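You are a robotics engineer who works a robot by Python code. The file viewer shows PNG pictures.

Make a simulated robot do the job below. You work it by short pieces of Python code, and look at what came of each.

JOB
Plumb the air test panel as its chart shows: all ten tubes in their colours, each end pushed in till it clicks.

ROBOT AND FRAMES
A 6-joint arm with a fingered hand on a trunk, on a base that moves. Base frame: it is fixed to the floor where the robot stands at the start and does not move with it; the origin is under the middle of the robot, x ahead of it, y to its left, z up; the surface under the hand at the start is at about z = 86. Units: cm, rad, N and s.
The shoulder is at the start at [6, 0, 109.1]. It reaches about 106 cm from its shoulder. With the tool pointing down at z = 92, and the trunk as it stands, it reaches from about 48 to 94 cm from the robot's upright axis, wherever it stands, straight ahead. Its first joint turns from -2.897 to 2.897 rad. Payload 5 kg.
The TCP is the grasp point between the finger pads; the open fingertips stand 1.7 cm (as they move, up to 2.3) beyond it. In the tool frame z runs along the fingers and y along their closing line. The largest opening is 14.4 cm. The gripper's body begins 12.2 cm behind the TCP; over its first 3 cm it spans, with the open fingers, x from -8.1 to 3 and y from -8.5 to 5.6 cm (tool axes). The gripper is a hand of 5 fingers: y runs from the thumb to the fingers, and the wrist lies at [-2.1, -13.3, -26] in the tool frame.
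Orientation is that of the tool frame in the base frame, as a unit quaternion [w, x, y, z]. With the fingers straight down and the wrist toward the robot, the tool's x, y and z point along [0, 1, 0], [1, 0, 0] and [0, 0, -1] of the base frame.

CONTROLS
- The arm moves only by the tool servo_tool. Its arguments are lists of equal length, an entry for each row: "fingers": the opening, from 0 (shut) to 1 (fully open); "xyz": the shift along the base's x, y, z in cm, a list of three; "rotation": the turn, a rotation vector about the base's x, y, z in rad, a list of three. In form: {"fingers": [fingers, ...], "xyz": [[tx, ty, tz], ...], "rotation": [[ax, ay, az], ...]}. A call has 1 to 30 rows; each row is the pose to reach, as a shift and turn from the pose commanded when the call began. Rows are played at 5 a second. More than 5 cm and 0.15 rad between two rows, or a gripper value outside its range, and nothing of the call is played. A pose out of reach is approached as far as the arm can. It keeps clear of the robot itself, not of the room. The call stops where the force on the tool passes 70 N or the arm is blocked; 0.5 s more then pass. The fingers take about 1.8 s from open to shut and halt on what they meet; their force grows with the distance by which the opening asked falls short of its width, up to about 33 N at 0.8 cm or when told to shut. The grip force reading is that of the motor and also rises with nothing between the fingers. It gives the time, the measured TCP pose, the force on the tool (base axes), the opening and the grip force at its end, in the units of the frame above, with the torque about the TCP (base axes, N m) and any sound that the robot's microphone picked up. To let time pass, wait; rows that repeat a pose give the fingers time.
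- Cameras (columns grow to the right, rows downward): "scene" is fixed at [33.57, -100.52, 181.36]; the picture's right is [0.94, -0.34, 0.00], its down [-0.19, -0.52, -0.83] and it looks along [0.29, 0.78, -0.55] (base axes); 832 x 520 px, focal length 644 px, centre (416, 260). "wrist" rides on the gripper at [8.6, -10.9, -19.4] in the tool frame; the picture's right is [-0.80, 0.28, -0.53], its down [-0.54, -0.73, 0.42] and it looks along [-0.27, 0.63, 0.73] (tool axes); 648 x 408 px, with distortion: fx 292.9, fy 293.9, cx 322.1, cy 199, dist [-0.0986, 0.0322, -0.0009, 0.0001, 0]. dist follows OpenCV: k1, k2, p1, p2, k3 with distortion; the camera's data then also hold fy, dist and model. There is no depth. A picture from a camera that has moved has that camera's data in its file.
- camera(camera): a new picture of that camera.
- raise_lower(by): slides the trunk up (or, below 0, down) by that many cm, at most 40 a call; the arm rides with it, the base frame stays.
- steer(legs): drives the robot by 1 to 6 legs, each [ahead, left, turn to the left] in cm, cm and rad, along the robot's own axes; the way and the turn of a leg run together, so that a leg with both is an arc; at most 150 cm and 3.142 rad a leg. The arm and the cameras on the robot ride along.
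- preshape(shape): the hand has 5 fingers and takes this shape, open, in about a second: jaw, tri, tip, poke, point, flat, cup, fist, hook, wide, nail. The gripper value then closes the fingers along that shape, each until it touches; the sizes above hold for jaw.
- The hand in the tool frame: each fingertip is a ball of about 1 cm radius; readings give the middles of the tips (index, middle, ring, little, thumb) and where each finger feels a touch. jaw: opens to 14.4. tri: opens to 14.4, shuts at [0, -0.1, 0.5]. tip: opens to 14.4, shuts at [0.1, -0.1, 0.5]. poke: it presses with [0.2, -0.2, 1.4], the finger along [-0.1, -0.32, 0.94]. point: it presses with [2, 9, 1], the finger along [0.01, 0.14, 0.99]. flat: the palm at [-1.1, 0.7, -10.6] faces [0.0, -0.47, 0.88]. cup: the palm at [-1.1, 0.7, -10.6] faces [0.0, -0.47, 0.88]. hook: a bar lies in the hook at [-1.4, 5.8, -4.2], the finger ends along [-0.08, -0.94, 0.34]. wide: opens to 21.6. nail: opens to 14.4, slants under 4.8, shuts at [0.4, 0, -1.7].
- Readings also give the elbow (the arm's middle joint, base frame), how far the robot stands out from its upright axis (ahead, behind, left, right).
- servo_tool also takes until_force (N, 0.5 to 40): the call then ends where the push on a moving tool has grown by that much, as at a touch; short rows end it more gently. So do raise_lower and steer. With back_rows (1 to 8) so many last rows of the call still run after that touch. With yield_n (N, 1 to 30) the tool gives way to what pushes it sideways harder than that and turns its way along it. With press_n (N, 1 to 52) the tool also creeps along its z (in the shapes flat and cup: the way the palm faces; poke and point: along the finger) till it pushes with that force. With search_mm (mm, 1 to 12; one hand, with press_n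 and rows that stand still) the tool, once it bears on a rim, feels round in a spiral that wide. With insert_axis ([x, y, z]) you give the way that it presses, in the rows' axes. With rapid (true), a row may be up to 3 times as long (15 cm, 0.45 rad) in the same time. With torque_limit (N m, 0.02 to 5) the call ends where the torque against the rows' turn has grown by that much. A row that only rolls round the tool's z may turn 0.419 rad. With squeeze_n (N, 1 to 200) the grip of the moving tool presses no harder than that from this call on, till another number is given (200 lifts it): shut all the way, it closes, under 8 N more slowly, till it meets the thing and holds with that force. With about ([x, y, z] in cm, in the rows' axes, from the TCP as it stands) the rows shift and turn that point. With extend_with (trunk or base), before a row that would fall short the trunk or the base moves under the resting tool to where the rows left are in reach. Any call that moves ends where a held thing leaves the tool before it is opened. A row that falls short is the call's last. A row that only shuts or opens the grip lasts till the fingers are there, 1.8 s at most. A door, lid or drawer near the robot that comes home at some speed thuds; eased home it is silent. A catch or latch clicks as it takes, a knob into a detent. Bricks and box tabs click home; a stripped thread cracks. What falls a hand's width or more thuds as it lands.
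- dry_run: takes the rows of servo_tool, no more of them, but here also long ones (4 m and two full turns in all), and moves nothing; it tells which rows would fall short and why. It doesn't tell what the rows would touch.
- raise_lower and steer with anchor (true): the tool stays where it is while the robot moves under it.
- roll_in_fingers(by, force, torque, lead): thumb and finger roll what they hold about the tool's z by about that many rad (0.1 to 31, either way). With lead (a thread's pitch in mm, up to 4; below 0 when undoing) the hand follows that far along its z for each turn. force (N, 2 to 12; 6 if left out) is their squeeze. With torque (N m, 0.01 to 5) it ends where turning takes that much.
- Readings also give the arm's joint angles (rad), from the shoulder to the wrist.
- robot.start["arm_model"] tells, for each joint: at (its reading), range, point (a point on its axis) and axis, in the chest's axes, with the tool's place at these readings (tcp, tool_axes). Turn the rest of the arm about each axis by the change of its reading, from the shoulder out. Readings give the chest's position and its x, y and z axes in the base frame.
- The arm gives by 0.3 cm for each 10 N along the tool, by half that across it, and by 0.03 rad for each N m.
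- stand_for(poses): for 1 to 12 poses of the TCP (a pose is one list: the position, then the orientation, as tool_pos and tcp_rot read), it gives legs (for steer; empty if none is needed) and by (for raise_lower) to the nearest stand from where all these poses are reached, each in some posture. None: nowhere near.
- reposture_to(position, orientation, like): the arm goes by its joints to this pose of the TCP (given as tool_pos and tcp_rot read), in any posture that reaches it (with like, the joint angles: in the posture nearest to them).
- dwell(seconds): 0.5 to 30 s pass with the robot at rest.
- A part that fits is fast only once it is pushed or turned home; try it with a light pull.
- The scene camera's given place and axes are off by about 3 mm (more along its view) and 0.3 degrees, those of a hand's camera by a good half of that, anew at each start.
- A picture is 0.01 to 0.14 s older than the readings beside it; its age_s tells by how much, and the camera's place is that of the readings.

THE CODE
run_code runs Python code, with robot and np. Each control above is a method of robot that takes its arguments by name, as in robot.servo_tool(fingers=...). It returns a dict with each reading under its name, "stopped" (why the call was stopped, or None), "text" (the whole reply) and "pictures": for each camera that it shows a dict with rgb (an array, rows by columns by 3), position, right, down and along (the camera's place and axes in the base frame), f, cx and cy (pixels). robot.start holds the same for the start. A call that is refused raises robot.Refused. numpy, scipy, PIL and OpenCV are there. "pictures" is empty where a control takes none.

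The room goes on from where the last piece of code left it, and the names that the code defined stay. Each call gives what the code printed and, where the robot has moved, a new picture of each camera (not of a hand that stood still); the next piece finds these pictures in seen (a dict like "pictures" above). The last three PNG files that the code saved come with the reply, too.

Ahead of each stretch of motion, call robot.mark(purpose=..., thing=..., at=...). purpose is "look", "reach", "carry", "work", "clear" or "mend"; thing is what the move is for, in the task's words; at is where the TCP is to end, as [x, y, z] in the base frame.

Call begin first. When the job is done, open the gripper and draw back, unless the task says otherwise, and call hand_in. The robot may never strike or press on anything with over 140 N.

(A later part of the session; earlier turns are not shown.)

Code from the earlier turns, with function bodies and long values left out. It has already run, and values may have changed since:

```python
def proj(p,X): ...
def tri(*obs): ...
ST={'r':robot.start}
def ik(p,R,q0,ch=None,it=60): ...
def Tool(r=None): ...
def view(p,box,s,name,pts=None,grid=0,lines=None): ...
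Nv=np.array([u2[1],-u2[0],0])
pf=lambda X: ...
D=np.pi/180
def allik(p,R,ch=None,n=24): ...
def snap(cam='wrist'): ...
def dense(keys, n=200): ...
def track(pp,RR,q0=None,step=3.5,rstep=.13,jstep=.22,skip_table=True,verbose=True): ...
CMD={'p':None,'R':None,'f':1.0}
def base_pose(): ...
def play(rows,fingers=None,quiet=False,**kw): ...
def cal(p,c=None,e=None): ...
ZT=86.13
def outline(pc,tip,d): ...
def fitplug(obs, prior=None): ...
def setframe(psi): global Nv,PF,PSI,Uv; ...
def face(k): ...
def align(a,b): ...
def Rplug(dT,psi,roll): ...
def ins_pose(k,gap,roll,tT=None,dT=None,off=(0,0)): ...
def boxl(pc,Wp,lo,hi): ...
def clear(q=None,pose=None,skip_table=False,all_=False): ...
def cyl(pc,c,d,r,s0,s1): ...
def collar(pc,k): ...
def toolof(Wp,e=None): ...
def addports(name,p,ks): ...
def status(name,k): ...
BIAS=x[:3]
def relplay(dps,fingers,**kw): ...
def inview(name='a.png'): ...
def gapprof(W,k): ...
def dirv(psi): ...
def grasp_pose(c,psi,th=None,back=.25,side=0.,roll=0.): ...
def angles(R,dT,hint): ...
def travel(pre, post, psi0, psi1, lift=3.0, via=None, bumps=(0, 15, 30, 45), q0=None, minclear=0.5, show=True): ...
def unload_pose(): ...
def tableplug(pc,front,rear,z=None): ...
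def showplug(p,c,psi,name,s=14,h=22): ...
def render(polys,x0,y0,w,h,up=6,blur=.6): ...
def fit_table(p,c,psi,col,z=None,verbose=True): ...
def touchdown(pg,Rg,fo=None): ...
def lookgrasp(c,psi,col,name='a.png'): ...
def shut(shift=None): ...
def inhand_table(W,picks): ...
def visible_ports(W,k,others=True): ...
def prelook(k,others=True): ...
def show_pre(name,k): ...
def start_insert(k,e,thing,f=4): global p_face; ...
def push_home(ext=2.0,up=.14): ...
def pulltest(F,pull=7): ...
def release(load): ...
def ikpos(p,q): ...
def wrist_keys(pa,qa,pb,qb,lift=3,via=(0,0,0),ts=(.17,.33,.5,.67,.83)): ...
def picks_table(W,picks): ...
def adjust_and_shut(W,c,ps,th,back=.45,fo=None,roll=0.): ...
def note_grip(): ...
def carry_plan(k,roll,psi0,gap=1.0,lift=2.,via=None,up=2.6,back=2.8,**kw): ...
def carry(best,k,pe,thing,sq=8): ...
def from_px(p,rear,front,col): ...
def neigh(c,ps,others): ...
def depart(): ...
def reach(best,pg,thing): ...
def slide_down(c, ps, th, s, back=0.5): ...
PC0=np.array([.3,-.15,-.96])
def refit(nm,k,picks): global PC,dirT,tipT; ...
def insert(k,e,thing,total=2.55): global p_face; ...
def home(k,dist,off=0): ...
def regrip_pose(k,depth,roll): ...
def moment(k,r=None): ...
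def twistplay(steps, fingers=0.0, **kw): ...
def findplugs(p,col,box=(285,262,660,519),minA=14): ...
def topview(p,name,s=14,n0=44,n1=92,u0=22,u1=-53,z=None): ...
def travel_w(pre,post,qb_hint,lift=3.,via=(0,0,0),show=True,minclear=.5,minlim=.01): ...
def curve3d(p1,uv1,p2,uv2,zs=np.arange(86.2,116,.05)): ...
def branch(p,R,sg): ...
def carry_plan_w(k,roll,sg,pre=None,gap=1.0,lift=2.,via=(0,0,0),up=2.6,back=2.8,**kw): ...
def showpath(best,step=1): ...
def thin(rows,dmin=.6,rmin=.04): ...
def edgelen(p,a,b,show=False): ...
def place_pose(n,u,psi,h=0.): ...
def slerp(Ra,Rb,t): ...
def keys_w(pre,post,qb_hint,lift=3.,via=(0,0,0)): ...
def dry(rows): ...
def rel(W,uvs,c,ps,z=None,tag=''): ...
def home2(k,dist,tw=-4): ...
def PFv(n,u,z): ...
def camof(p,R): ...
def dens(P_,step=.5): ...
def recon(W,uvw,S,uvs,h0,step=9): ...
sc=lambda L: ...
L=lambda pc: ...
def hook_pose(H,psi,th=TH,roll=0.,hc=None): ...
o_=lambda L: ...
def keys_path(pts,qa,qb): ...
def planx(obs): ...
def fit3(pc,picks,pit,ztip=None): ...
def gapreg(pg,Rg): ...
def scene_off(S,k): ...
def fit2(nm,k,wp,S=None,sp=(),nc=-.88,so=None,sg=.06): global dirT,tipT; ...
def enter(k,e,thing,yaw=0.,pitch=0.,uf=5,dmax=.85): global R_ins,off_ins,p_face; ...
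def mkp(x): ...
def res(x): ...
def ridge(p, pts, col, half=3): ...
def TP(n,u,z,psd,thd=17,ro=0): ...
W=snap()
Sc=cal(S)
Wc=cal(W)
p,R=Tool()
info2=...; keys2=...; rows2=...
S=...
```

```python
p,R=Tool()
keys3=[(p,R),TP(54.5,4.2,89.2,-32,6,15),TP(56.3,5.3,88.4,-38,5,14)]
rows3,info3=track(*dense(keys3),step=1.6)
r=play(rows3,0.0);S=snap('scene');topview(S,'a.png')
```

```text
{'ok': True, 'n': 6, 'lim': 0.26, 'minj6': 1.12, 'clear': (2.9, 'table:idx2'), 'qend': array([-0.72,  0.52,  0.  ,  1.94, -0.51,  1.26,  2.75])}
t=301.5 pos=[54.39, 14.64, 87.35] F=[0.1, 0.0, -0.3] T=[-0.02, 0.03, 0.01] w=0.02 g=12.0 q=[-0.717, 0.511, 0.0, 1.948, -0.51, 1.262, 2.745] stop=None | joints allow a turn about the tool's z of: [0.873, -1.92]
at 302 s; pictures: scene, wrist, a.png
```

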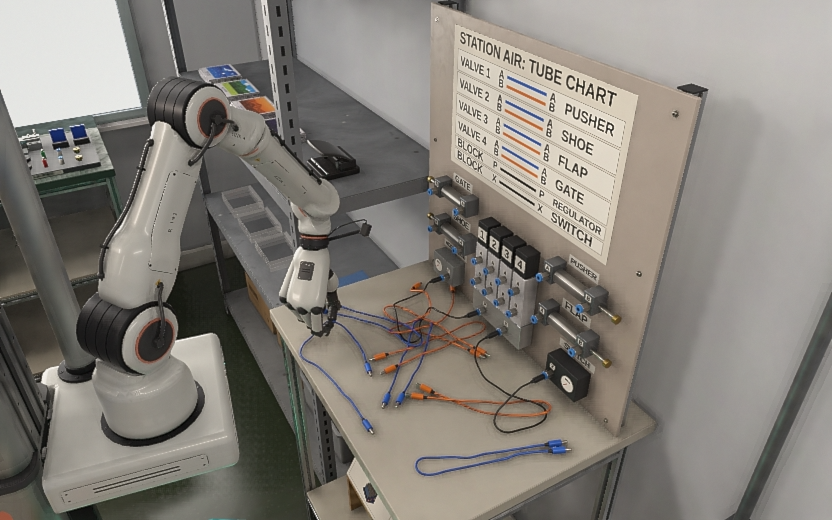

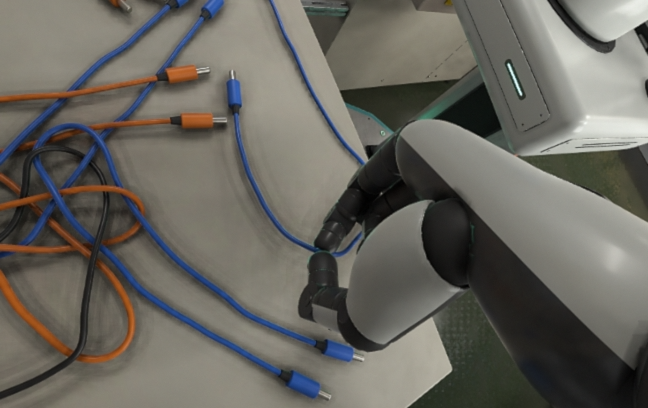

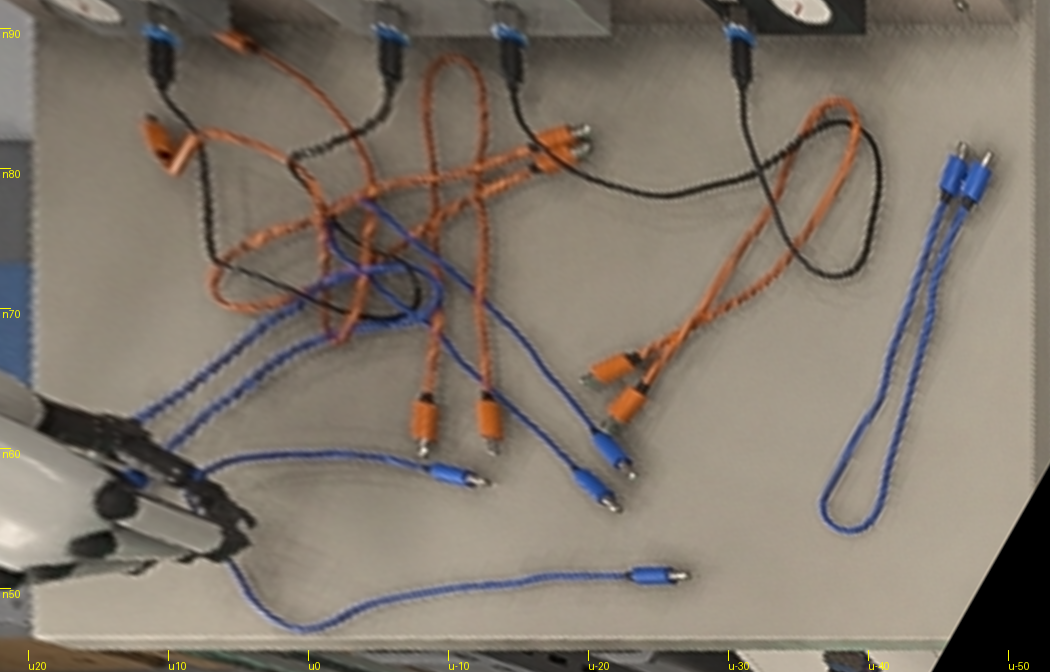

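```python
S=snap('scene');W=snap();W['tool']=toolof(W)
PLG={}
for nme,n,u,psd,col in (('o7',65.7,-21.7,120,'orange'),('o8',63.1,-22.8,144,'orange'),('o3',62.3,-8.3,188,'orange'),('o4',62.3,-13,192,'orange'),('b7',60.2,-21.5,-130,'blue'),('b8',57.3,-20.3,-130,'blue'),('bs',58.3,-10,-95,'blue'),('bl',51.2,-24.5,-80,'blue'),('b5',79.2,-46.1,-5,'blue'),('b6',78.9,-47.7,-10,'blue')):
    print(nme,end=' ');PLG[nme]=fit_table(S,PFv(n,u,0),psd*D,col)
for nme in ('o7','o8','o3','o4'):
    c,ps=PLG[nme];print('==',nme);neigh(c,ps,{k:v for k,v in PLG.items() if k!=nme and np.linalg.norm(v[0]-c)<9})
    pg,Rg=grasp_pose(c,ps,8*D,back=.5)
    for q in allik(pg,Rg): print('   ',q.round(2),clear(q,skip_table=True))
for k in ('3B','flapB','2B','shoeB','gateB','pushB','4B','1B'):
    dT=np.array([np.cos(8*D),0,np.sin(8*D)]);tT=PC0+2.95*dT
    for ro in (0,25):
        pe,Re=ins_pose(k,-1.3,ro*D,tT,dT);q=branch(pe-BIAS,Re,+1)
        print(k,ro,None if q is None else (q.round(2),clear(q,skip_table=True,all_=True)[:3]))
```

```text
o7 plug [ 68.33 -10.78  86.7 ] nuz [ 65.62 -21.88  86.7 ] psi 124.2 corr 0.937
o8 plug [ 65.96 -12.29  86.7 ] nuz [ 63.03 -22.98  86.7 ] psi 142.8 corr 0.946
o3 plug [62.38  1.78 86.7 ] nuz [61.82 -8.51 86.7 ] psi 187.2 corr 0.965
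o4 plug [63.27 -2.74 86.7 ] nuz [ 61.95 -13.12  86.7 ] psi 197.1 corr 0.969
b7 plug [ 62.63 -11.53  86.7 ] nuz [ 59.88 -21.68  86.7 ] psi -130.2 corr 0.931
b8 plug [ 59.92 -10.71  86.7 ] nuz [ 57.34 -20.43  86.7 ] psi -123.2 corr 0.929
bs plug [58.95 -0.57 86.7 ] nuz [ 58.05 -10.27  86.7 ] psi -95.3 corr 0.919
bl plug [ 54.18 -16.    86.7 ] nuz [ 50.8  -24.71  86.7 ] psi -77.7 corr 0.922
b5 plug [ 85.89 -32.46  86.7 ] nuz [ 79.37 -46.16  86.7 ] psi -12.7 corr 0.658
b6 plug [ 85.65 -34.08  86.7 ] nuz [ 78.87 -47.72  86.7 ] psi -19.6 corr 0.761
== o7
o8 ahead,left of: tip [2.4, 3.6] front [1.2, 3.2] rear [-1.0, 2.4]
b7 ahead,left of: tip [1.9, 7.5] front [2.3, 6.2] rear [2.9, 4.0]
b8 ahead,left of: tip [3.8, 9.2] front [4.3, 8.0] rear [5.2, 5.8]
    [ 0.3   0.53  0.    2.08 -1.66 -0.69  1.32] (1.5, 'table:thb2')
    [ 0.3   0.53  0.    2.08  1.12  0.69 -2.18] (1.5, 'table:thb2')
== o8
o7 ahead,left of: tip [1.3, -3.4] front [0.1, -3.0] rear [-2.1, -2.3]
b7 ahead,left of: tip [3.2, 3.9] front [3.2, 2.6] rear [3.0, 0.3]
b8 ahead,left of: tip [5.6, 4.8] front [5.7, 3.5] rear [5.8, 1.2]
    [ 0.35  0.58  0.    1.99 -1.87 -0.92  1.33] (1.5, 'table:thb2')
    [ 0.35  0.58  0.    1.99  0.78  0.92 -2.3 ] (1.5, 'table:thb2')
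== o3
o4 ahead,left of: tip [2.1, 5.0] front [0.8, 4.8] rear [-1.4, 4.4]
bs ahead,left of: tip [4.2, 4.3] front [4.0, 3.0] rear [3.5, 0.8]
    [ 0.01  0.66  0.    1.84 -2.06 -1.21  1.29] (1.5, 'table:thb2')
    [ 0.01  0.66  0.    1.84  0.42  1.21 -2.51] (1.5, 'table:thb2')
== o4
o3 ahead,left of: tip [1.9, -5.0] front [0.7, -4.8] rear [-1.6, -4.4]
b7 ahead,left of: tip [5.2, 9.5] front [4.2, 8.8] rear [2.2, 7.6]
b8 ahead,left of: tip [7.4, 8.2] front [6.4, 7.4] rear [4.7, 5.9]
bs ahead,left of: tip [4.4, -1.1] front [3.9, -2.3] rear [3.1, -4.4]
    [ 0.06  0.72  0.    1.73 -2.14 -1.36  1.26] (1.5, 'table:thb2')
    [ 0.06  0.72  0.    1.73  0.22  1.36 -2.66] (1.5, 'table:thb2')
3B 0 (array([-0.3 ,  0.68,  0.  ,  1.45, -1.12,  1.31,  1.76]), [(-0.1, 'panel:cam'), (0.2, '4A:kn1'), (0.6, '2A:thb3')])
3B 25 (array([-0.11,  0.62,  0.  ,  1.45, -0.56,  1.12,  1.42]), [(-0.1, 'panel:cam'), (1.0, '4B:idx2'), (1.1, '4A:kn1')])
flapB 0 (array([ 0.07,  0.66,  0.  ,  1.36, -1.05,  1.12,  1.47]), [(-0.1, 'panel:cam'), (0.8, 'pushB:palm1'), (1.5, 'parts:thb3')])
flapB 25 (array([ 0.24,  0.75,  0.  ,  1.14, -0.52,  1.26,  0.95]), [(-0.1, 'panel:cam'), (-0.0, 'pushB:thb3'), (1.5, 'parts:thb3')])
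2B 0 (array([-0.37,  0.7 ,  0.  ,  1.41, -1.12,  1.37,  1.78]), [(-0.1, 'panel:cam'), (0.2, '3A:kn1'), (0.5, '1A:thb3')])
2B 25 (array([-0.18,  0.62,  0.  ,  1.45, -0.57,  1.14,  1.49]), [(-0.1, 'panel:cam'), (0.4, '4A:kn1'), (1.0, '3B:idx2')])
shoeB 0 (array([-0.69,  0.93,  0.  ,  0.9 , -1.22,  1.9 ,  1.62]), [(0.2, 'panel:cam'), (0.8, 'gateB:palm1'), (1.5, 'parts:thb3')])
shoeB 25 (array([-0.54,  0.72,  0.  ,  1.19, -0.67,  1.44,  1.69]), [(-0.1, 'panel:cam'), (-0.0, 'gateB:thb3'), (1.5, 'parts:thb3')])
gateB 0 (array([-0.69,  0.9 ,  0.  ,  0.71, -1.38,  2.17,  1.35]), [(0.2, 'panel:cam'), (2.8, 'parts:idx2'), (3.2, 'gateB:idx2')])
gateB 25 (array([-0.54,  0.67,  0.  ,  1.02, -0.77,  1.71,  1.53]), [(-0.1, 'panel:cam'), (1.9, 'parts:kn1'), (2.4, 'gateA:pip')])
pushB 0 (array([ 0.07,  0.58,  0.  ,  1.24, -1.04,  1.31,  1.25]), [(-0.1, 'panel:cam'), (2.8, 'parts:idx2'), (3.2, 'pushB:idx2')])
pushB 25 (array([ 0.24,  0.71,  0.  ,  0.97, -0.6 ,  1.53,  0.82]), [(-0.1, 'panel:cam'), (2.3, 'parts:kn1'), (3.3, 'pushB:idx2')])
4B 0 (array([-0.23,  0.67,  0.  ,  1.47, -1.11,  1.25,  1.74]), [(-0.1, 'panel:cam'), (0.5, '3A:thb3'), (0.7, 'parts:cam')])
4B 25 (array([-0.04,  0.64,  0.  ,  1.43, -0.54,  1.11,  1.34]), [(-0.1, 'panel:cam'), (0.1, 'flapA:kn1'), (1.5, 'parts:thb3')])
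1B 0 (array([-0.44,  0.73,  0.  ,  1.36, -1.12,  1.44,  1.78]), [(-0.1, 'panel:cam'), (0.2, '2A:kn1'), (0.7, 'parts:cam')])
1B 25 (array([-0.25,  0.63,  0.  ,  1.44, -0.58,  1.17,  1.55]), [(-0.1, 'panel:cam'), (0.4, '3A:kn1'), (1.0, '2B:idx2')])
at 302 s; pictures: none, as the robot has not moved
```

```python
TH=25*D
def plan_reach(c,ps,sg,pre,th=None,back=.35,side=0.,roll=0.,lift=3.,via=(0,0,0),hover=1.6,**kw):
    pg,Rg=grasp_pose(c,ps,th,back=back,side=side,roll=roll)
    post=[(pg+[0,0,hover+3.5],Rg),(pg+[0,0,hover+1.2],Rg),(pg+[0,0,hover],Rg)]
    qb=branch(*post[0],sg);qg=ik(pg,Rg,qb)[0];print('at grasp',qg.round(2),clear(qg,skip_table=True,all_=True)[:2])
    return travel_w(pre,post,qb,lift=lift,via=via,**kw),pg,Rg
c8,ps8=PLG['o8'];p,R=Tool()
pre=[(p,R),(p+[0,0,1.2],R),(p+[0,0,4],R)]
best,pg,Rg=plan_reach(c8,ps8,-1,pre,side=.1,lift=4,via=3*Nv)
showpath(best,2)
```

```text
at grasp [ 0.39  0.76  0.    1.75 -1.93 -1.26  1.72] [(1.3, 'table:thb2'), (9.5, 'sw:kn4')]
{'ok': True, 'n': 29, 'lim': 0.05, 'minj6': 0.0, 'clear': (2.9, 'table:idx2'), 'qend': array([ 0.39,  0.73,  0.  ,  1.75, -1.93, -1.28,  1.75])}
[56.1  5.3 90. ] psi -21 pitch -18 [-0.72  0.48  0.    1.95 -0.52  1.3   2.72] (3.9, 'post:wrist')
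[56.8  4.1 93.6] psi -13 pitch -15 [-0.72  0.36  0.    2.02 -0.6   1.27  2.65] (5.2, 'post:wrist')
[57.9  2.2 94.1] psi 1 pitch -10 [-0.7   0.26  0.    2.15 -0.69  1.08  2.59] (8.2, 'table:idx2')
[59.   0.1 94.6] psi 15 pitch -5 [-0.65  0.17  0.    2.28 -0.79  0.88  2.54] (8.5, 'table:idx2')
[60.1 -2.2 95.3] psi 28 pitch -1 [-0.56  0.09  0.    2.39 -0.9   0.66  2.47] (9.2, 'table:idx2')
[61.2 -4.8 95.8] psi 42 pitch 3 [-0.42  0.03  0.    2.47 -1.03  0.42  2.38] (9.4, 'table:lit')
[62.1 -7.7 96. ] psi 56 pitch 5 [-0.23  0.02  0.    2.51 -1.15  0.15  2.27] (9.5, 'table:lit')
[ 62.8 -10.4  96. ] psi 69 pitch 6 [-0.05  0.06  0.    2.5  -1.28 -0.12  2.2 ] (9.4, 'table:lit')
[ 63.3 -13.3  95.6] psi 83 pitch 6 [ 0.12  0.14  0.    2.43 -1.44 -0.38  2.13] (9.1, 'table:lit')
[ 63.5 -15.8  95.1] psi 97 pitch 6 [ 0.25  0.25  0.    2.32 -1.56 -0.61  2.04] (8.7, 'table:lit')
[ 63.5 -18.   94.3] psi 112 pitch 5 [ 0.33  0.36  0.    2.19 -1.67 -0.82  1.98] (8.1, 'table:lit')
[ 63.4 -20.   93.7] psi 126 pitch 3 [ 0.38  0.47  0.    2.04 -1.78 -1.01  1.94] (7.8, 'table:lit')
[ 63.2 -21.8  93.3] psi 140 pitch 1 [ 0.39  0.56  0.    1.9  -1.86 -1.19  1.89] (7.8, 'table:lit')
[ 63.  -23.4  91.8] psi 154 pitch -1 [ 0.39  0.66  0.    1.76 -1.93 -1.33  1.82] (6.4, 'table:thb2')
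[ 63.  -23.4  88.3] psi 154 pitch -1 [ 0.39  0.73  0.    1.75 -1.93 -1.28  1.75] (2.9, 'table:thb2')
at 302 s; pictures: none, as the robot has not moved
```

```python
best,pg,Rg=plan_reach(c8,ps8,-1,pre,side=.1,lift=4,via=6*Nv);dry(best[0][:30])
robot.mark(purpose='clear',thing='blue tube',at=(p+[0,0,2]).tolist())
r=play([(p,R),(p+[0,0,.3],R)],[.08,.15],quiet=True)
robot.mark(purpose='reach',thing='orange tube end',at=pg.tolist())
n=len(best[0]);r=play(best[0],list(np.r_[[.15]*4,np.linspace(.15,.088,n-4)]))
W=snap();W['tool']=toolof(W);Wc=cal(W);P0,R0=W['tool']
c7,ps7=PLG['o7']
view(W,(265,200,385,320),9,'a.png',{'PC':proj(Wc,P0+R0@PC0-[0,0,1.6])},10,outline(Wc,c8+2.45*dirv(ps8),dirv(ps8))+outline(Wc,c7+2.45*dirv(ps7),dirv(ps7)))
```

```text
at grasp [ 0.39  0.76  0.    1.75 -1.93 -1.26  1.72] [(1.3, 'table:thb2'), (9.5, 'sw:kn4')]
{'ok': True, 'n': 30, 'lim': 0.13, 'minj6': 0.01, 'clear': (2.9, 'table:idx2'), 'qend': array([ 0.39,  0.73,  0.  ,  1.75, -1.93, -1.28,  1.75])}
every row is in reach
fingertips at the last pose, as now bent (base frame): [[66.6, -12.1, 88.9], [69.5, -15.6, 94.3], [71.4, -17.4, 94.2], [72.7, -18.6, 94.1], [65.8, -13.7, 89.0]]
t=309.2 pos=[66.16, -12.56, 87.29] F=[0.6, -0.1, 1.0] T=[-0.01, 0.01, 0.01] w=1.32 g=0.1 q=[0.389, 0.723, 0.0, 1.759, -1.934, -1.272, 1.756] stop=None | joints allow a turn about the tool's z of: [1.047, -3.142]
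at 309 s; pictures: scene, wrist, a.png
```

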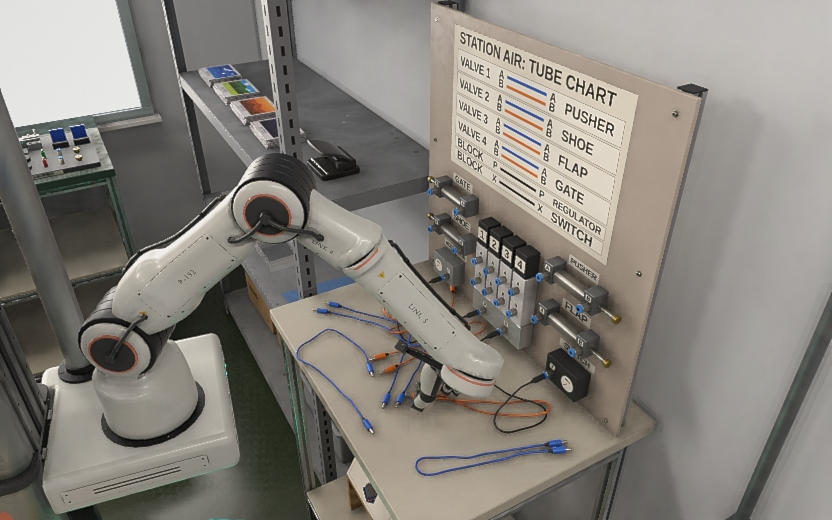

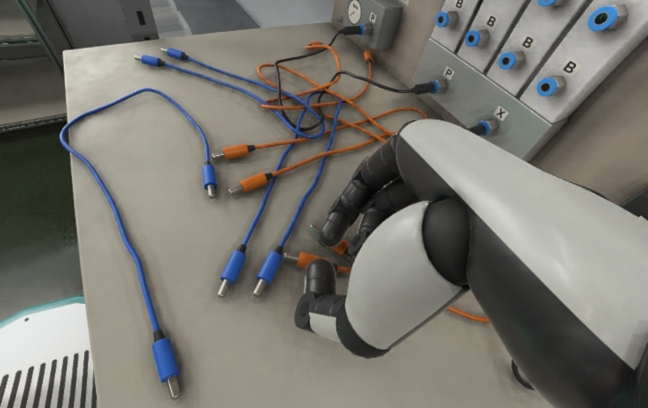

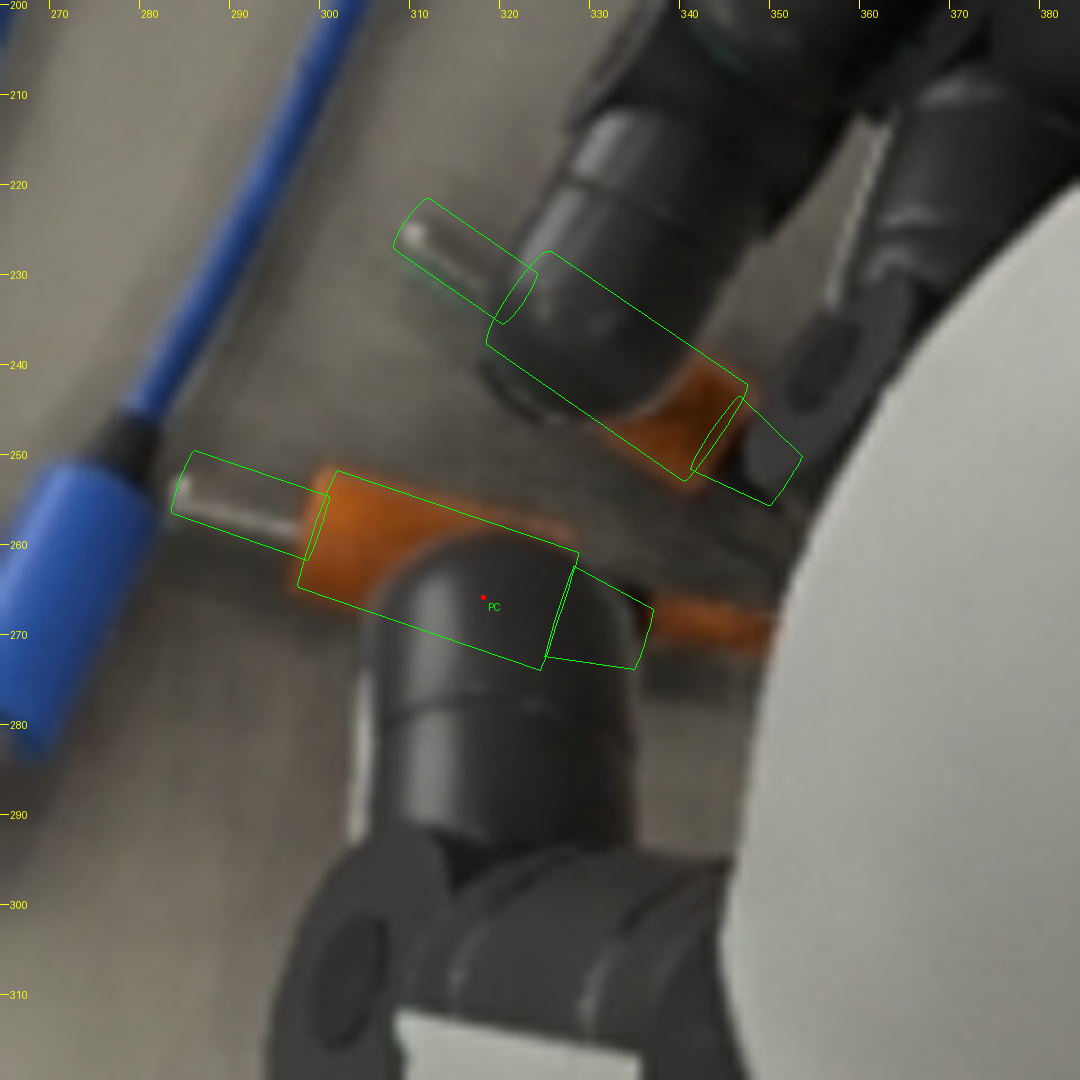

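```python
def down(pg,Rg,fo=None,z0=1.1,uf=3):
    r=play([(pg+[0,0,z],Rg) for z in [z0]+list(np.arange(.7,-.8,-.2))],CMD['f'] if fo is None else fo,until_force=uf)
    P,R=Tool();print('ball heights',[round(float((P+BIAS+R@np.array(r['fingertips'][i]))[2]-ZT),2) for i in (0,4)]);return r
r=down(pg,Rg,uf=4)
W,cc,ps=lookgrasp(c8,ps8,'orange')
```

```text
t=310.6 pos=[66.14, -12.44, 86.44] F=[0.2, -0.3, 1.7] T=[0.01, 0.02, -0.01] w=1.33 g=0.1 q=[0.389, 0.74, 0.0, 1.754, -1.93, -1.262, 1.74] stop=stopped in row 4: the force on the tool changed by as much as was asked; the commanded pose now lies on the row's line, as far along as the tool got | touch: [[-0.13, 2.64, -0.93], -, -, -, -] | joints allow a turn about the tool's z of: [1.047, -3.142] | stopped in row 4: the force on the tool changed by as much as was asked; the commanded pose now lies on the row's line, as far along as the tool got
ball heights [1.96, 2.13]
plug [ 65.92 -11.97  86.7 ] nuz [ 63.05 -22.67  86.7 ] psi 157.0 corr 0.797
plug centre in tool [ 0.58  0.11 -0.  ] dir [ 0.88 -0.25  0.41]
at 311 s; pictures: scene, wrist, a.png
```

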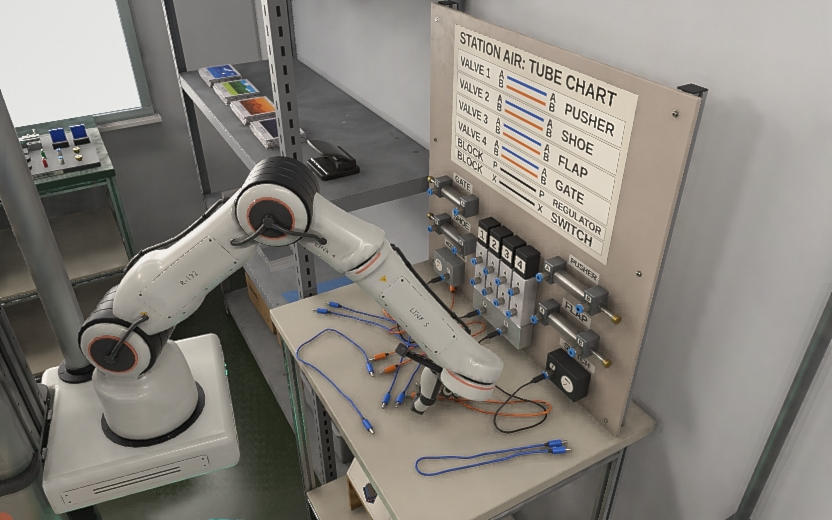

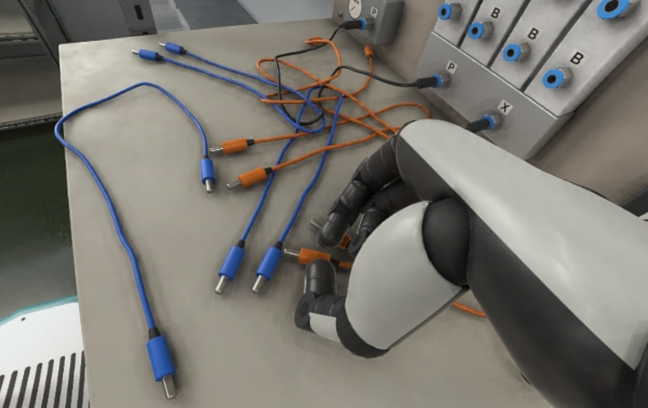

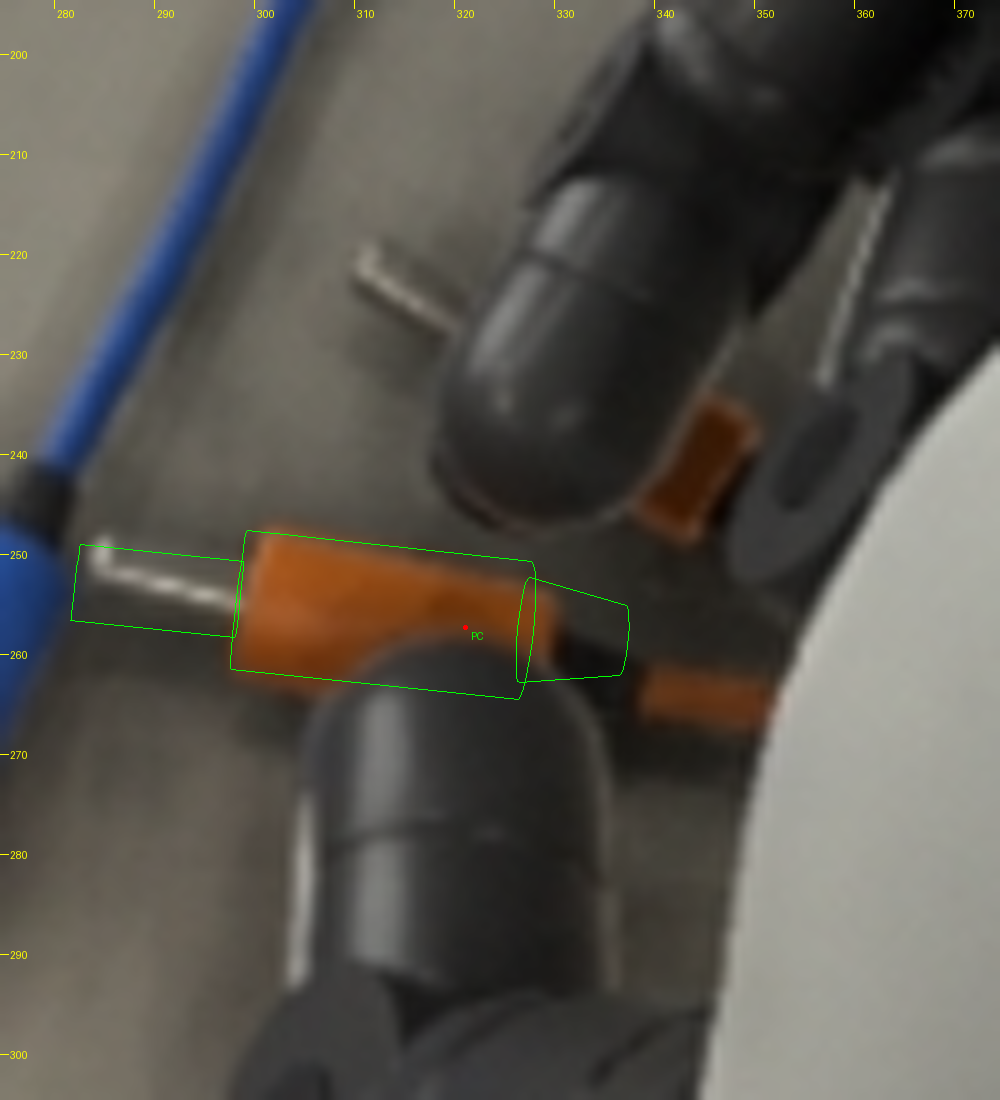

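```python
p,R=Tool();CMD['p']=None
r=play([(p+[0,0,.12],R),(p+[0,0,.15],R),(p+[0,0,.2],R),(p+[0,0,.2],R)],[.088,.2,.3,.3]);print(r['fingertips'])
W=snap();view(W,(265,200,385,320),9,'b.png',None,10)
```

```text
t=312.2 pos=[66.24, -12.44, 86.49] F=[-0.7, -1.0, -0.1] T=[-0.04, -0.04, -0.02] w=3.94 g=0.1 q=[0.387, 0.737, 0.0, 1.756, -1.932, -1.262, 1.744] stop=None | joints allow a turn about the tool's z of: [1.047, -3.142]
[[0.27, 3.22, -1.57], [-1.26, -0.47, -6.73], [-3.44, -0.99, -7.83], [-5.2, -1.16, -8.72], [0.22, -3.32, -1.87]]
at 312 s; pictures: scene, wrist, b.png
```

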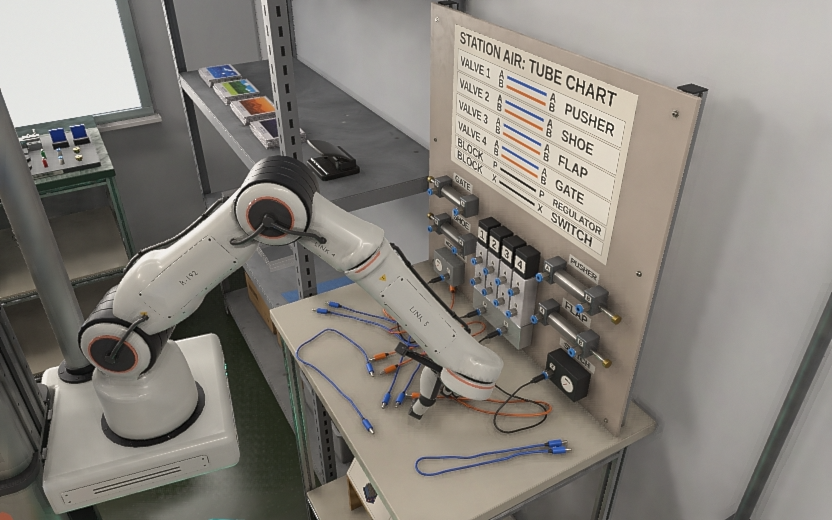

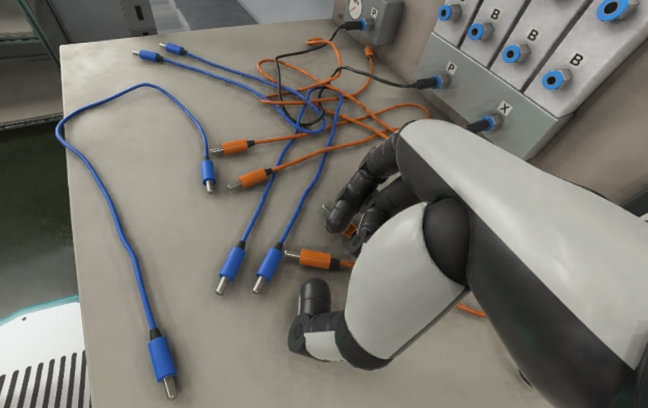

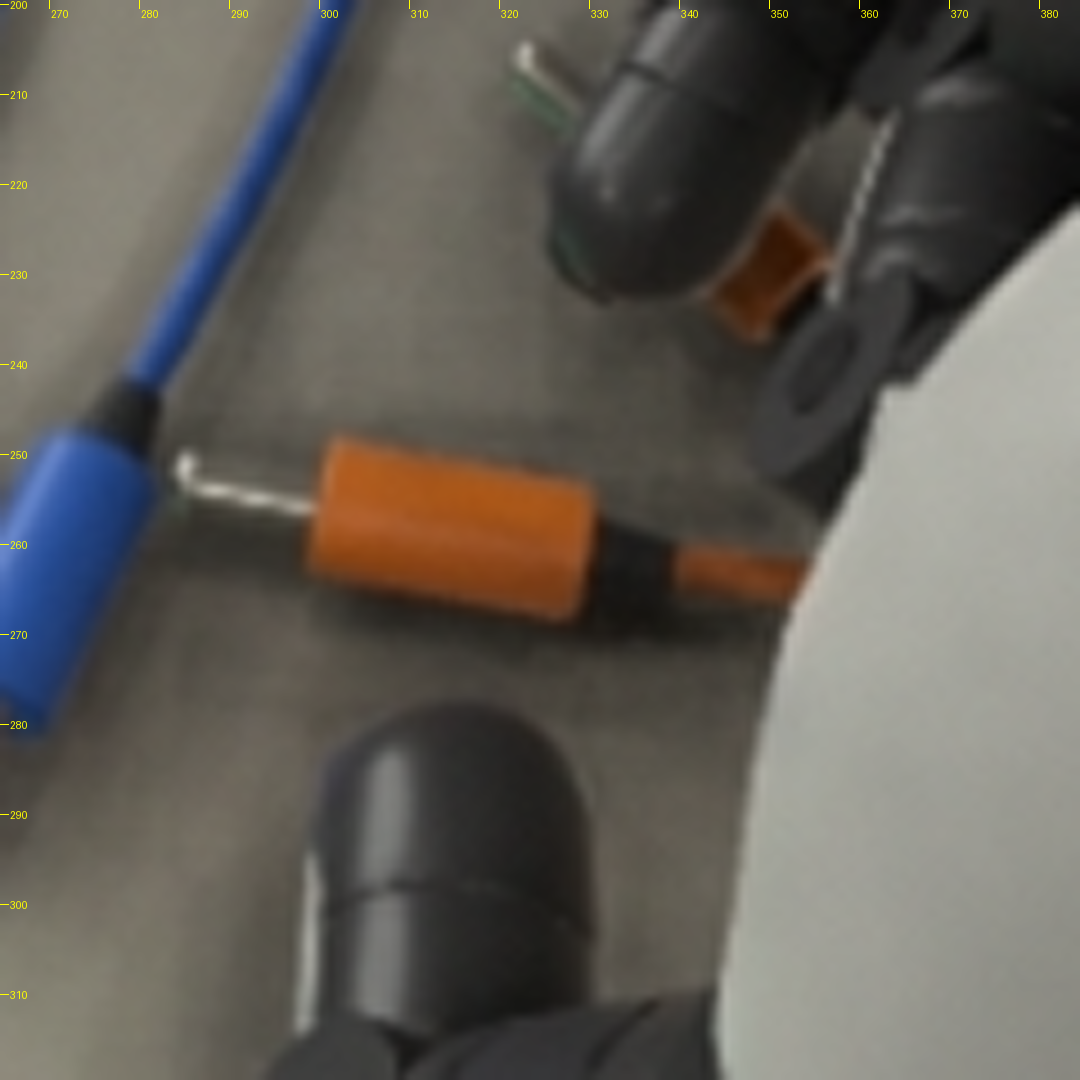

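```python
W=snap();W['tool']=toolof(W);c8,ps8=fit_table(W,c8,ps8,'orange')
off=W['tool'][0]-Tool()[0]-BIAS;print(off)
pg,Rg=grasp_pose(c8,ps8,back=.3,side=.08);pg[:2]-=off[:2]
p,R=base_pose()
r=play([((p+pg)/2*[1,1,0]+[0,0,p[2]-.05],slerp(R,Rg,.5)),(pg+[0,0,.75],Rg)],[.15,.092],quiet=True)
r=play([(pg+[0,0,z],Rg) for z in np.arange(.5,-.8,-.2)],.092,until_force=3.5)
P,R=Tool();print('ball heights',[round(float((P+BIAS+R@np.array(r['fingertips'][i]))[2]-ZT),2) for i in (0,4)])
W,cc,ps=lookgrasp(c8,ps8,'orange')
```

```text
plug [ 65.91 -12.09  86.7 ] nuz [ 63.02 -22.78  86.7 ] psi 153.0 corr 0.968
[-0.22 -0.03  0.04]
t=314.9 pos=[66.22, -12.13, 86.21] F=[0.1, 0.1, 1.7] T=[0.05, -0.03, -0.02] w=1.32 g=0.0 q=[0.353, 0.801, 0.0, 1.648, -1.981, -1.391, 1.745] stop=stopped in row 3: the force on the tool changed by as much as was asked; the commanded pose now lies on the row's line, as far along as the tool got | touch: [[-0.36, 4.45, -2.63], -, -, -, -] | joints allow a turn about the tool's z of: [1.222, -2.967] | stopped in row 3: the force on the tool changed by as much as was asked; the commanded pose now lies on the row's line, as far along as the tool got
ball heights [1.68, 1.87]
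plug [ 65.99 -11.64  86.7 ] nuz [ 63.17 -22.35  86.7 ] psi 178.0 corr 0.760
plug centre in tool [ 0.58  0.09 -0.24] dir [ 0.82 -0.42  0.38]
at 315 s; pictures: scene, wrist, a.png
```

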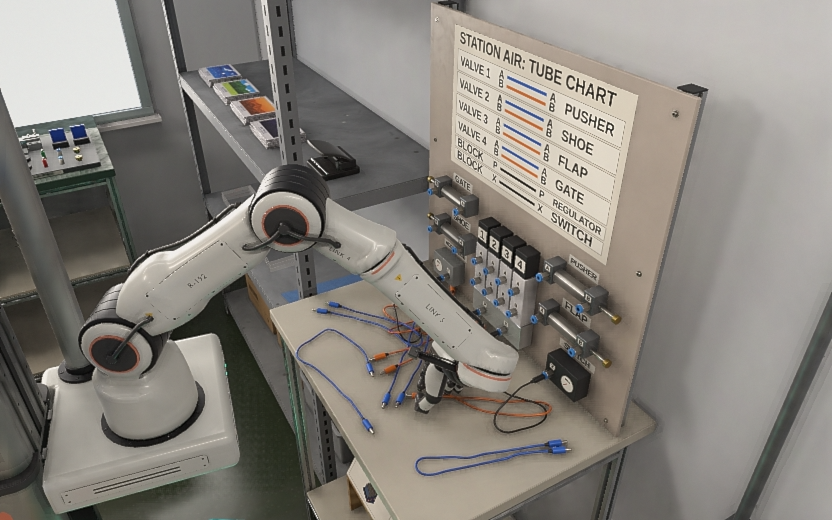

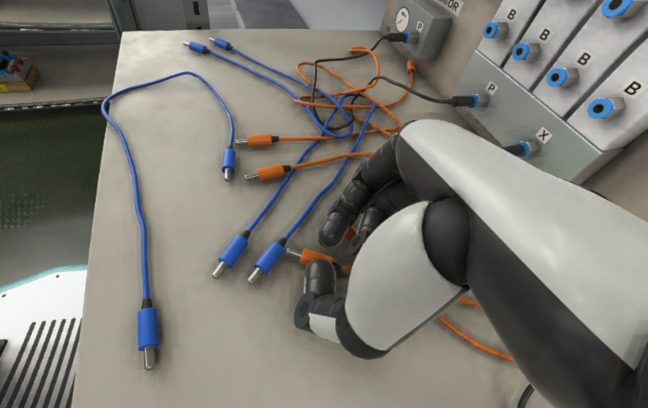

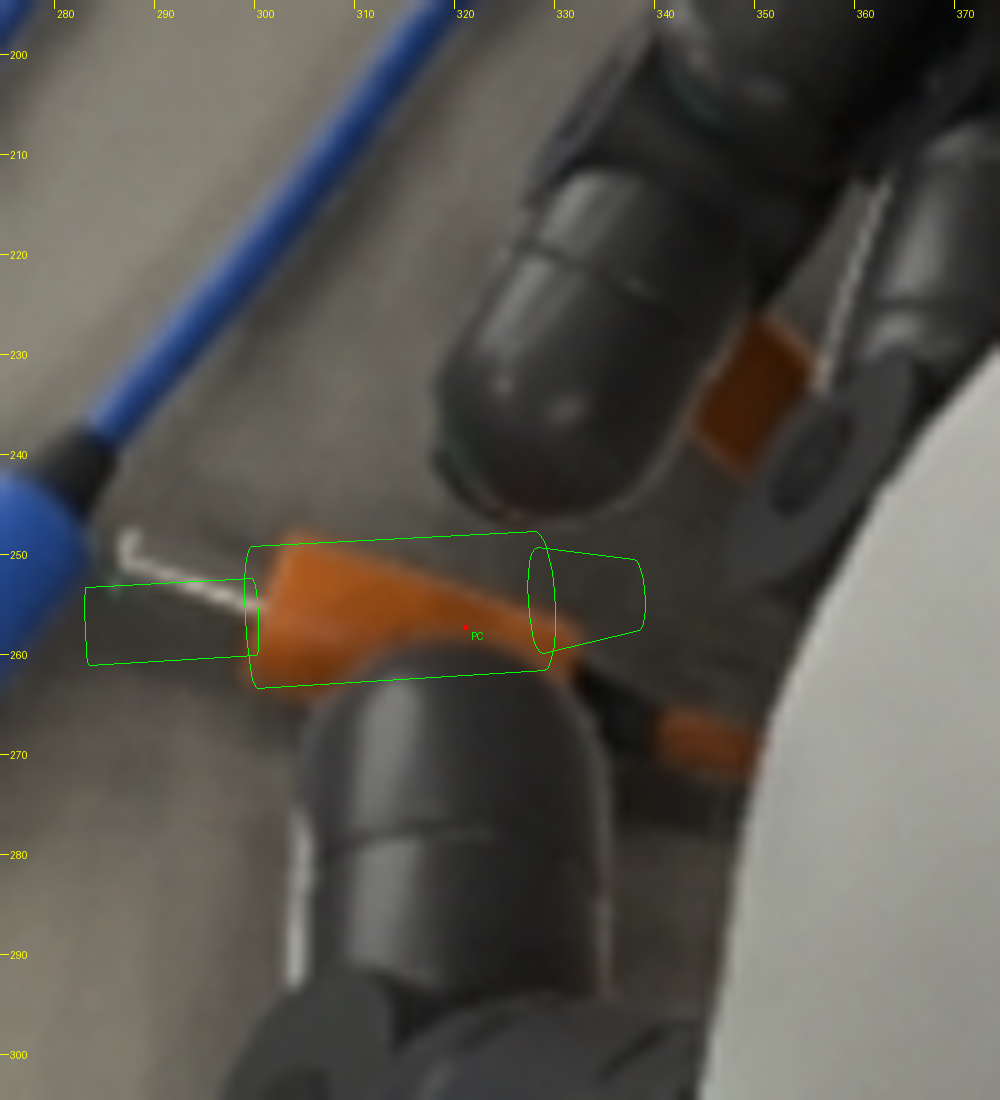

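```python
S=snap('scene');view(S,(385,360,475,425),12,'a.png',None,10)
W=snap();W['tool']=toolof(W);Wc=cal(W);P0,R0=W['tool'];X=P0+R0@np.array([-0.36, 4.45, -2.63]);print(pf(X),proj(Wc,X),proj(cal(S),X))
im=dict(W);im['rgb']=(255*(W['rgb']/255.)**.55).astype(np.uint8)
view(im,(290,160,400,280),9,'b.png',{'t':proj(Wc,X)},10);print(ST['r']['fingertips'])
```

```text
[ 67.24 -19.93  88.49] [353.94 208.47] [427.4 372.8]
[[0.45, 1.69, -1.51], [-1.22, -0.58, -6.7], [-3.43, -1.0, -7.77], [-5.24, -1.21, -8.79], [0.3, -1.75, -1.8]]
at 315 s; pictures: a.png, b.png
```

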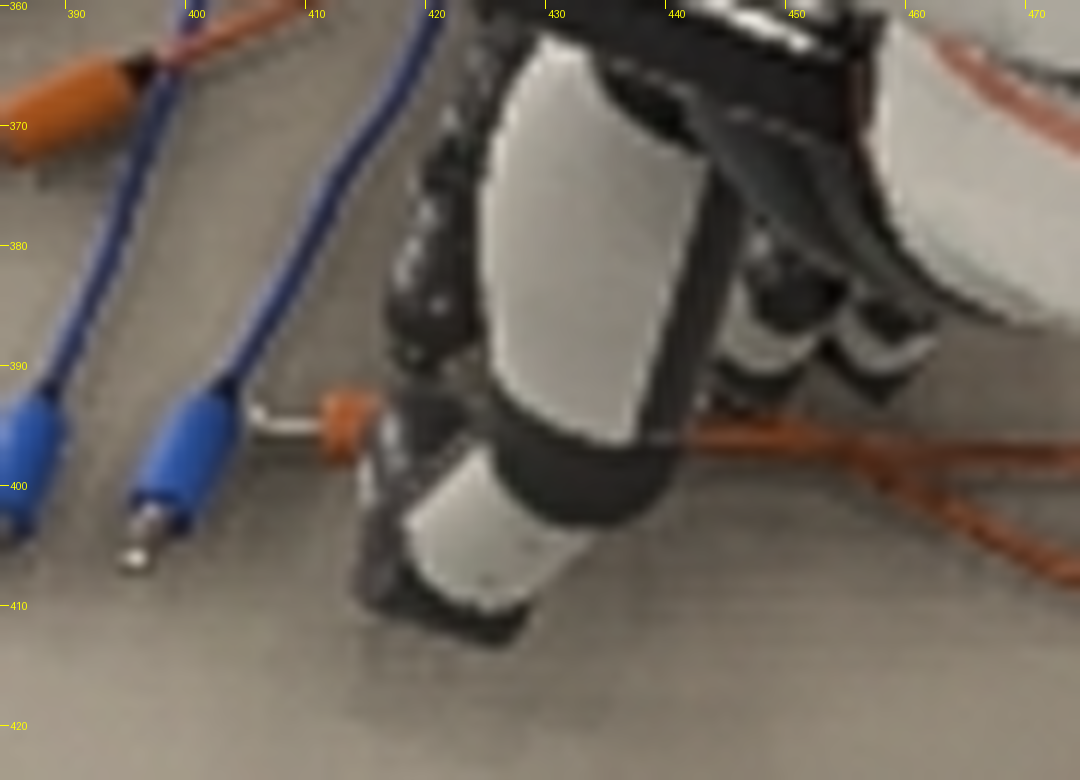

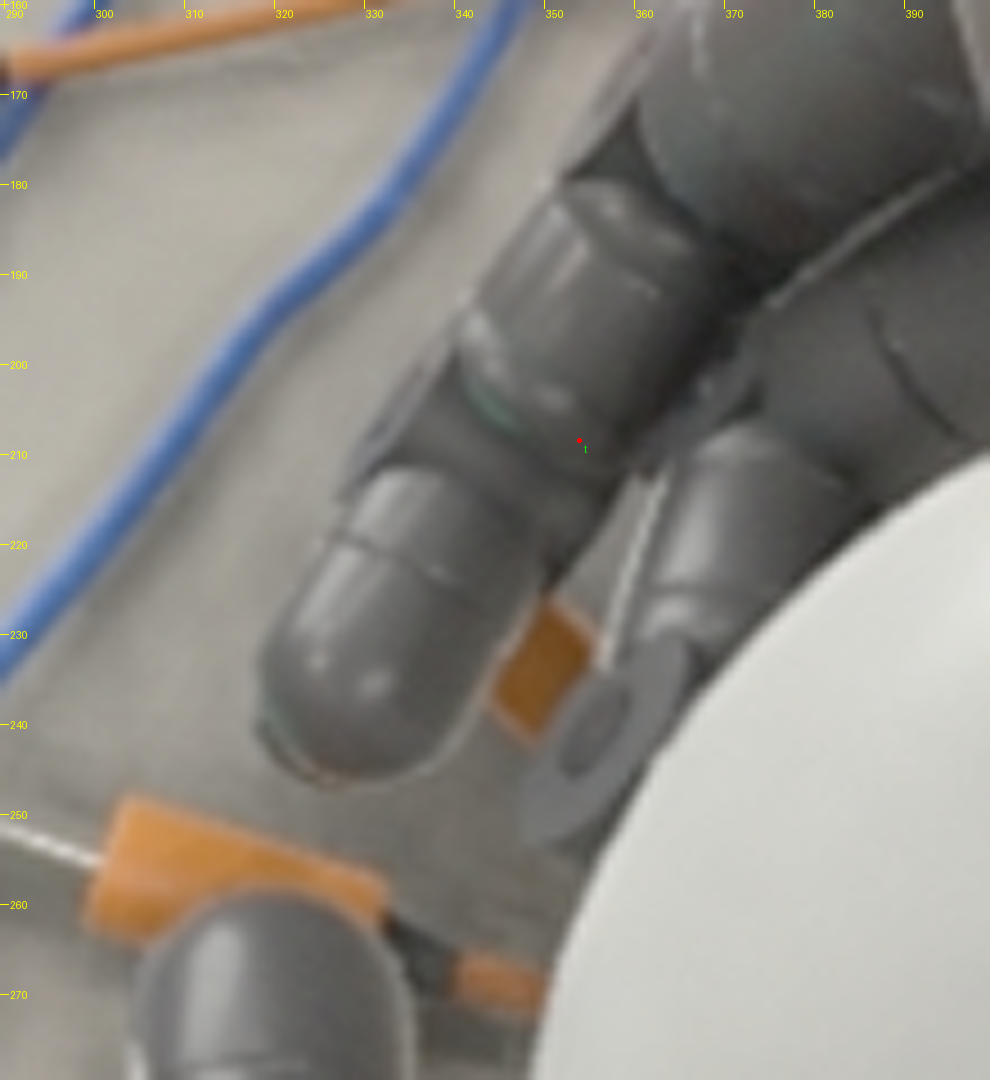

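```python
p,R=Tool();CMD['p']=None
r=play([(p+[0,0,.14],R),(p+[0,0,.16],R),(p+[0,0,.16],R),(p+[0,0,.16],R),(p+[0,0,.3],R),(p+[0,0,.45],R),(pg+[0,0,.8],Rg),(pg+[0,0,.6],Rg)],[.1,.25,.42,.42,.35,.2,.092,.092],quiet=True)
r=play([(pg+[0,0,z],Rg) for z in np.arange(.4,-.8,-.2)],.092,until_force=3.5)
P,R=Tool();print('ball heights',[round(float((P+BIAS+R@np.array(r['fingertips'][i]))[2]-ZT),2) for i in (0,4)])
W=snap();W['tool']=toolof(W);Wc=cal(W);P0,R0=W['tool']
view(W,(275,195,375,305),10,'a.png',{'PC':proj(Wc,P0+R0@PC0)},10,outline(Wc,c8+2.45*dirv(ps8),dirv(ps8)))
```

```text
t=319.8 pos=[65.98, -12.21, 85.5] F=[0.3, -0.4, 2.0] T=[-0.04, -0.01, -0.03] w=1.32 g=0.1 q=[0.354, 0.812, 0.0, 1.646, -1.984, -1.381, 1.735] stop=stopped in row 5: the force on the tool changed by as much as was asked; the commanded pose now lies on the row's line, as far along as the tool got | touch: [-, -, -, -, [-0.28, -1.32, -0.72]] | joints allow a turn about the tool's z of: [1.222, -2.967] | stopped in row 5: the force on the tool changed by as much as was asked; the commanded pose now lies on the row's line, as far along as the tool got
ball heights [0.99, 1.21]
at 320 s; pictures: scene, wrist, a.png
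```

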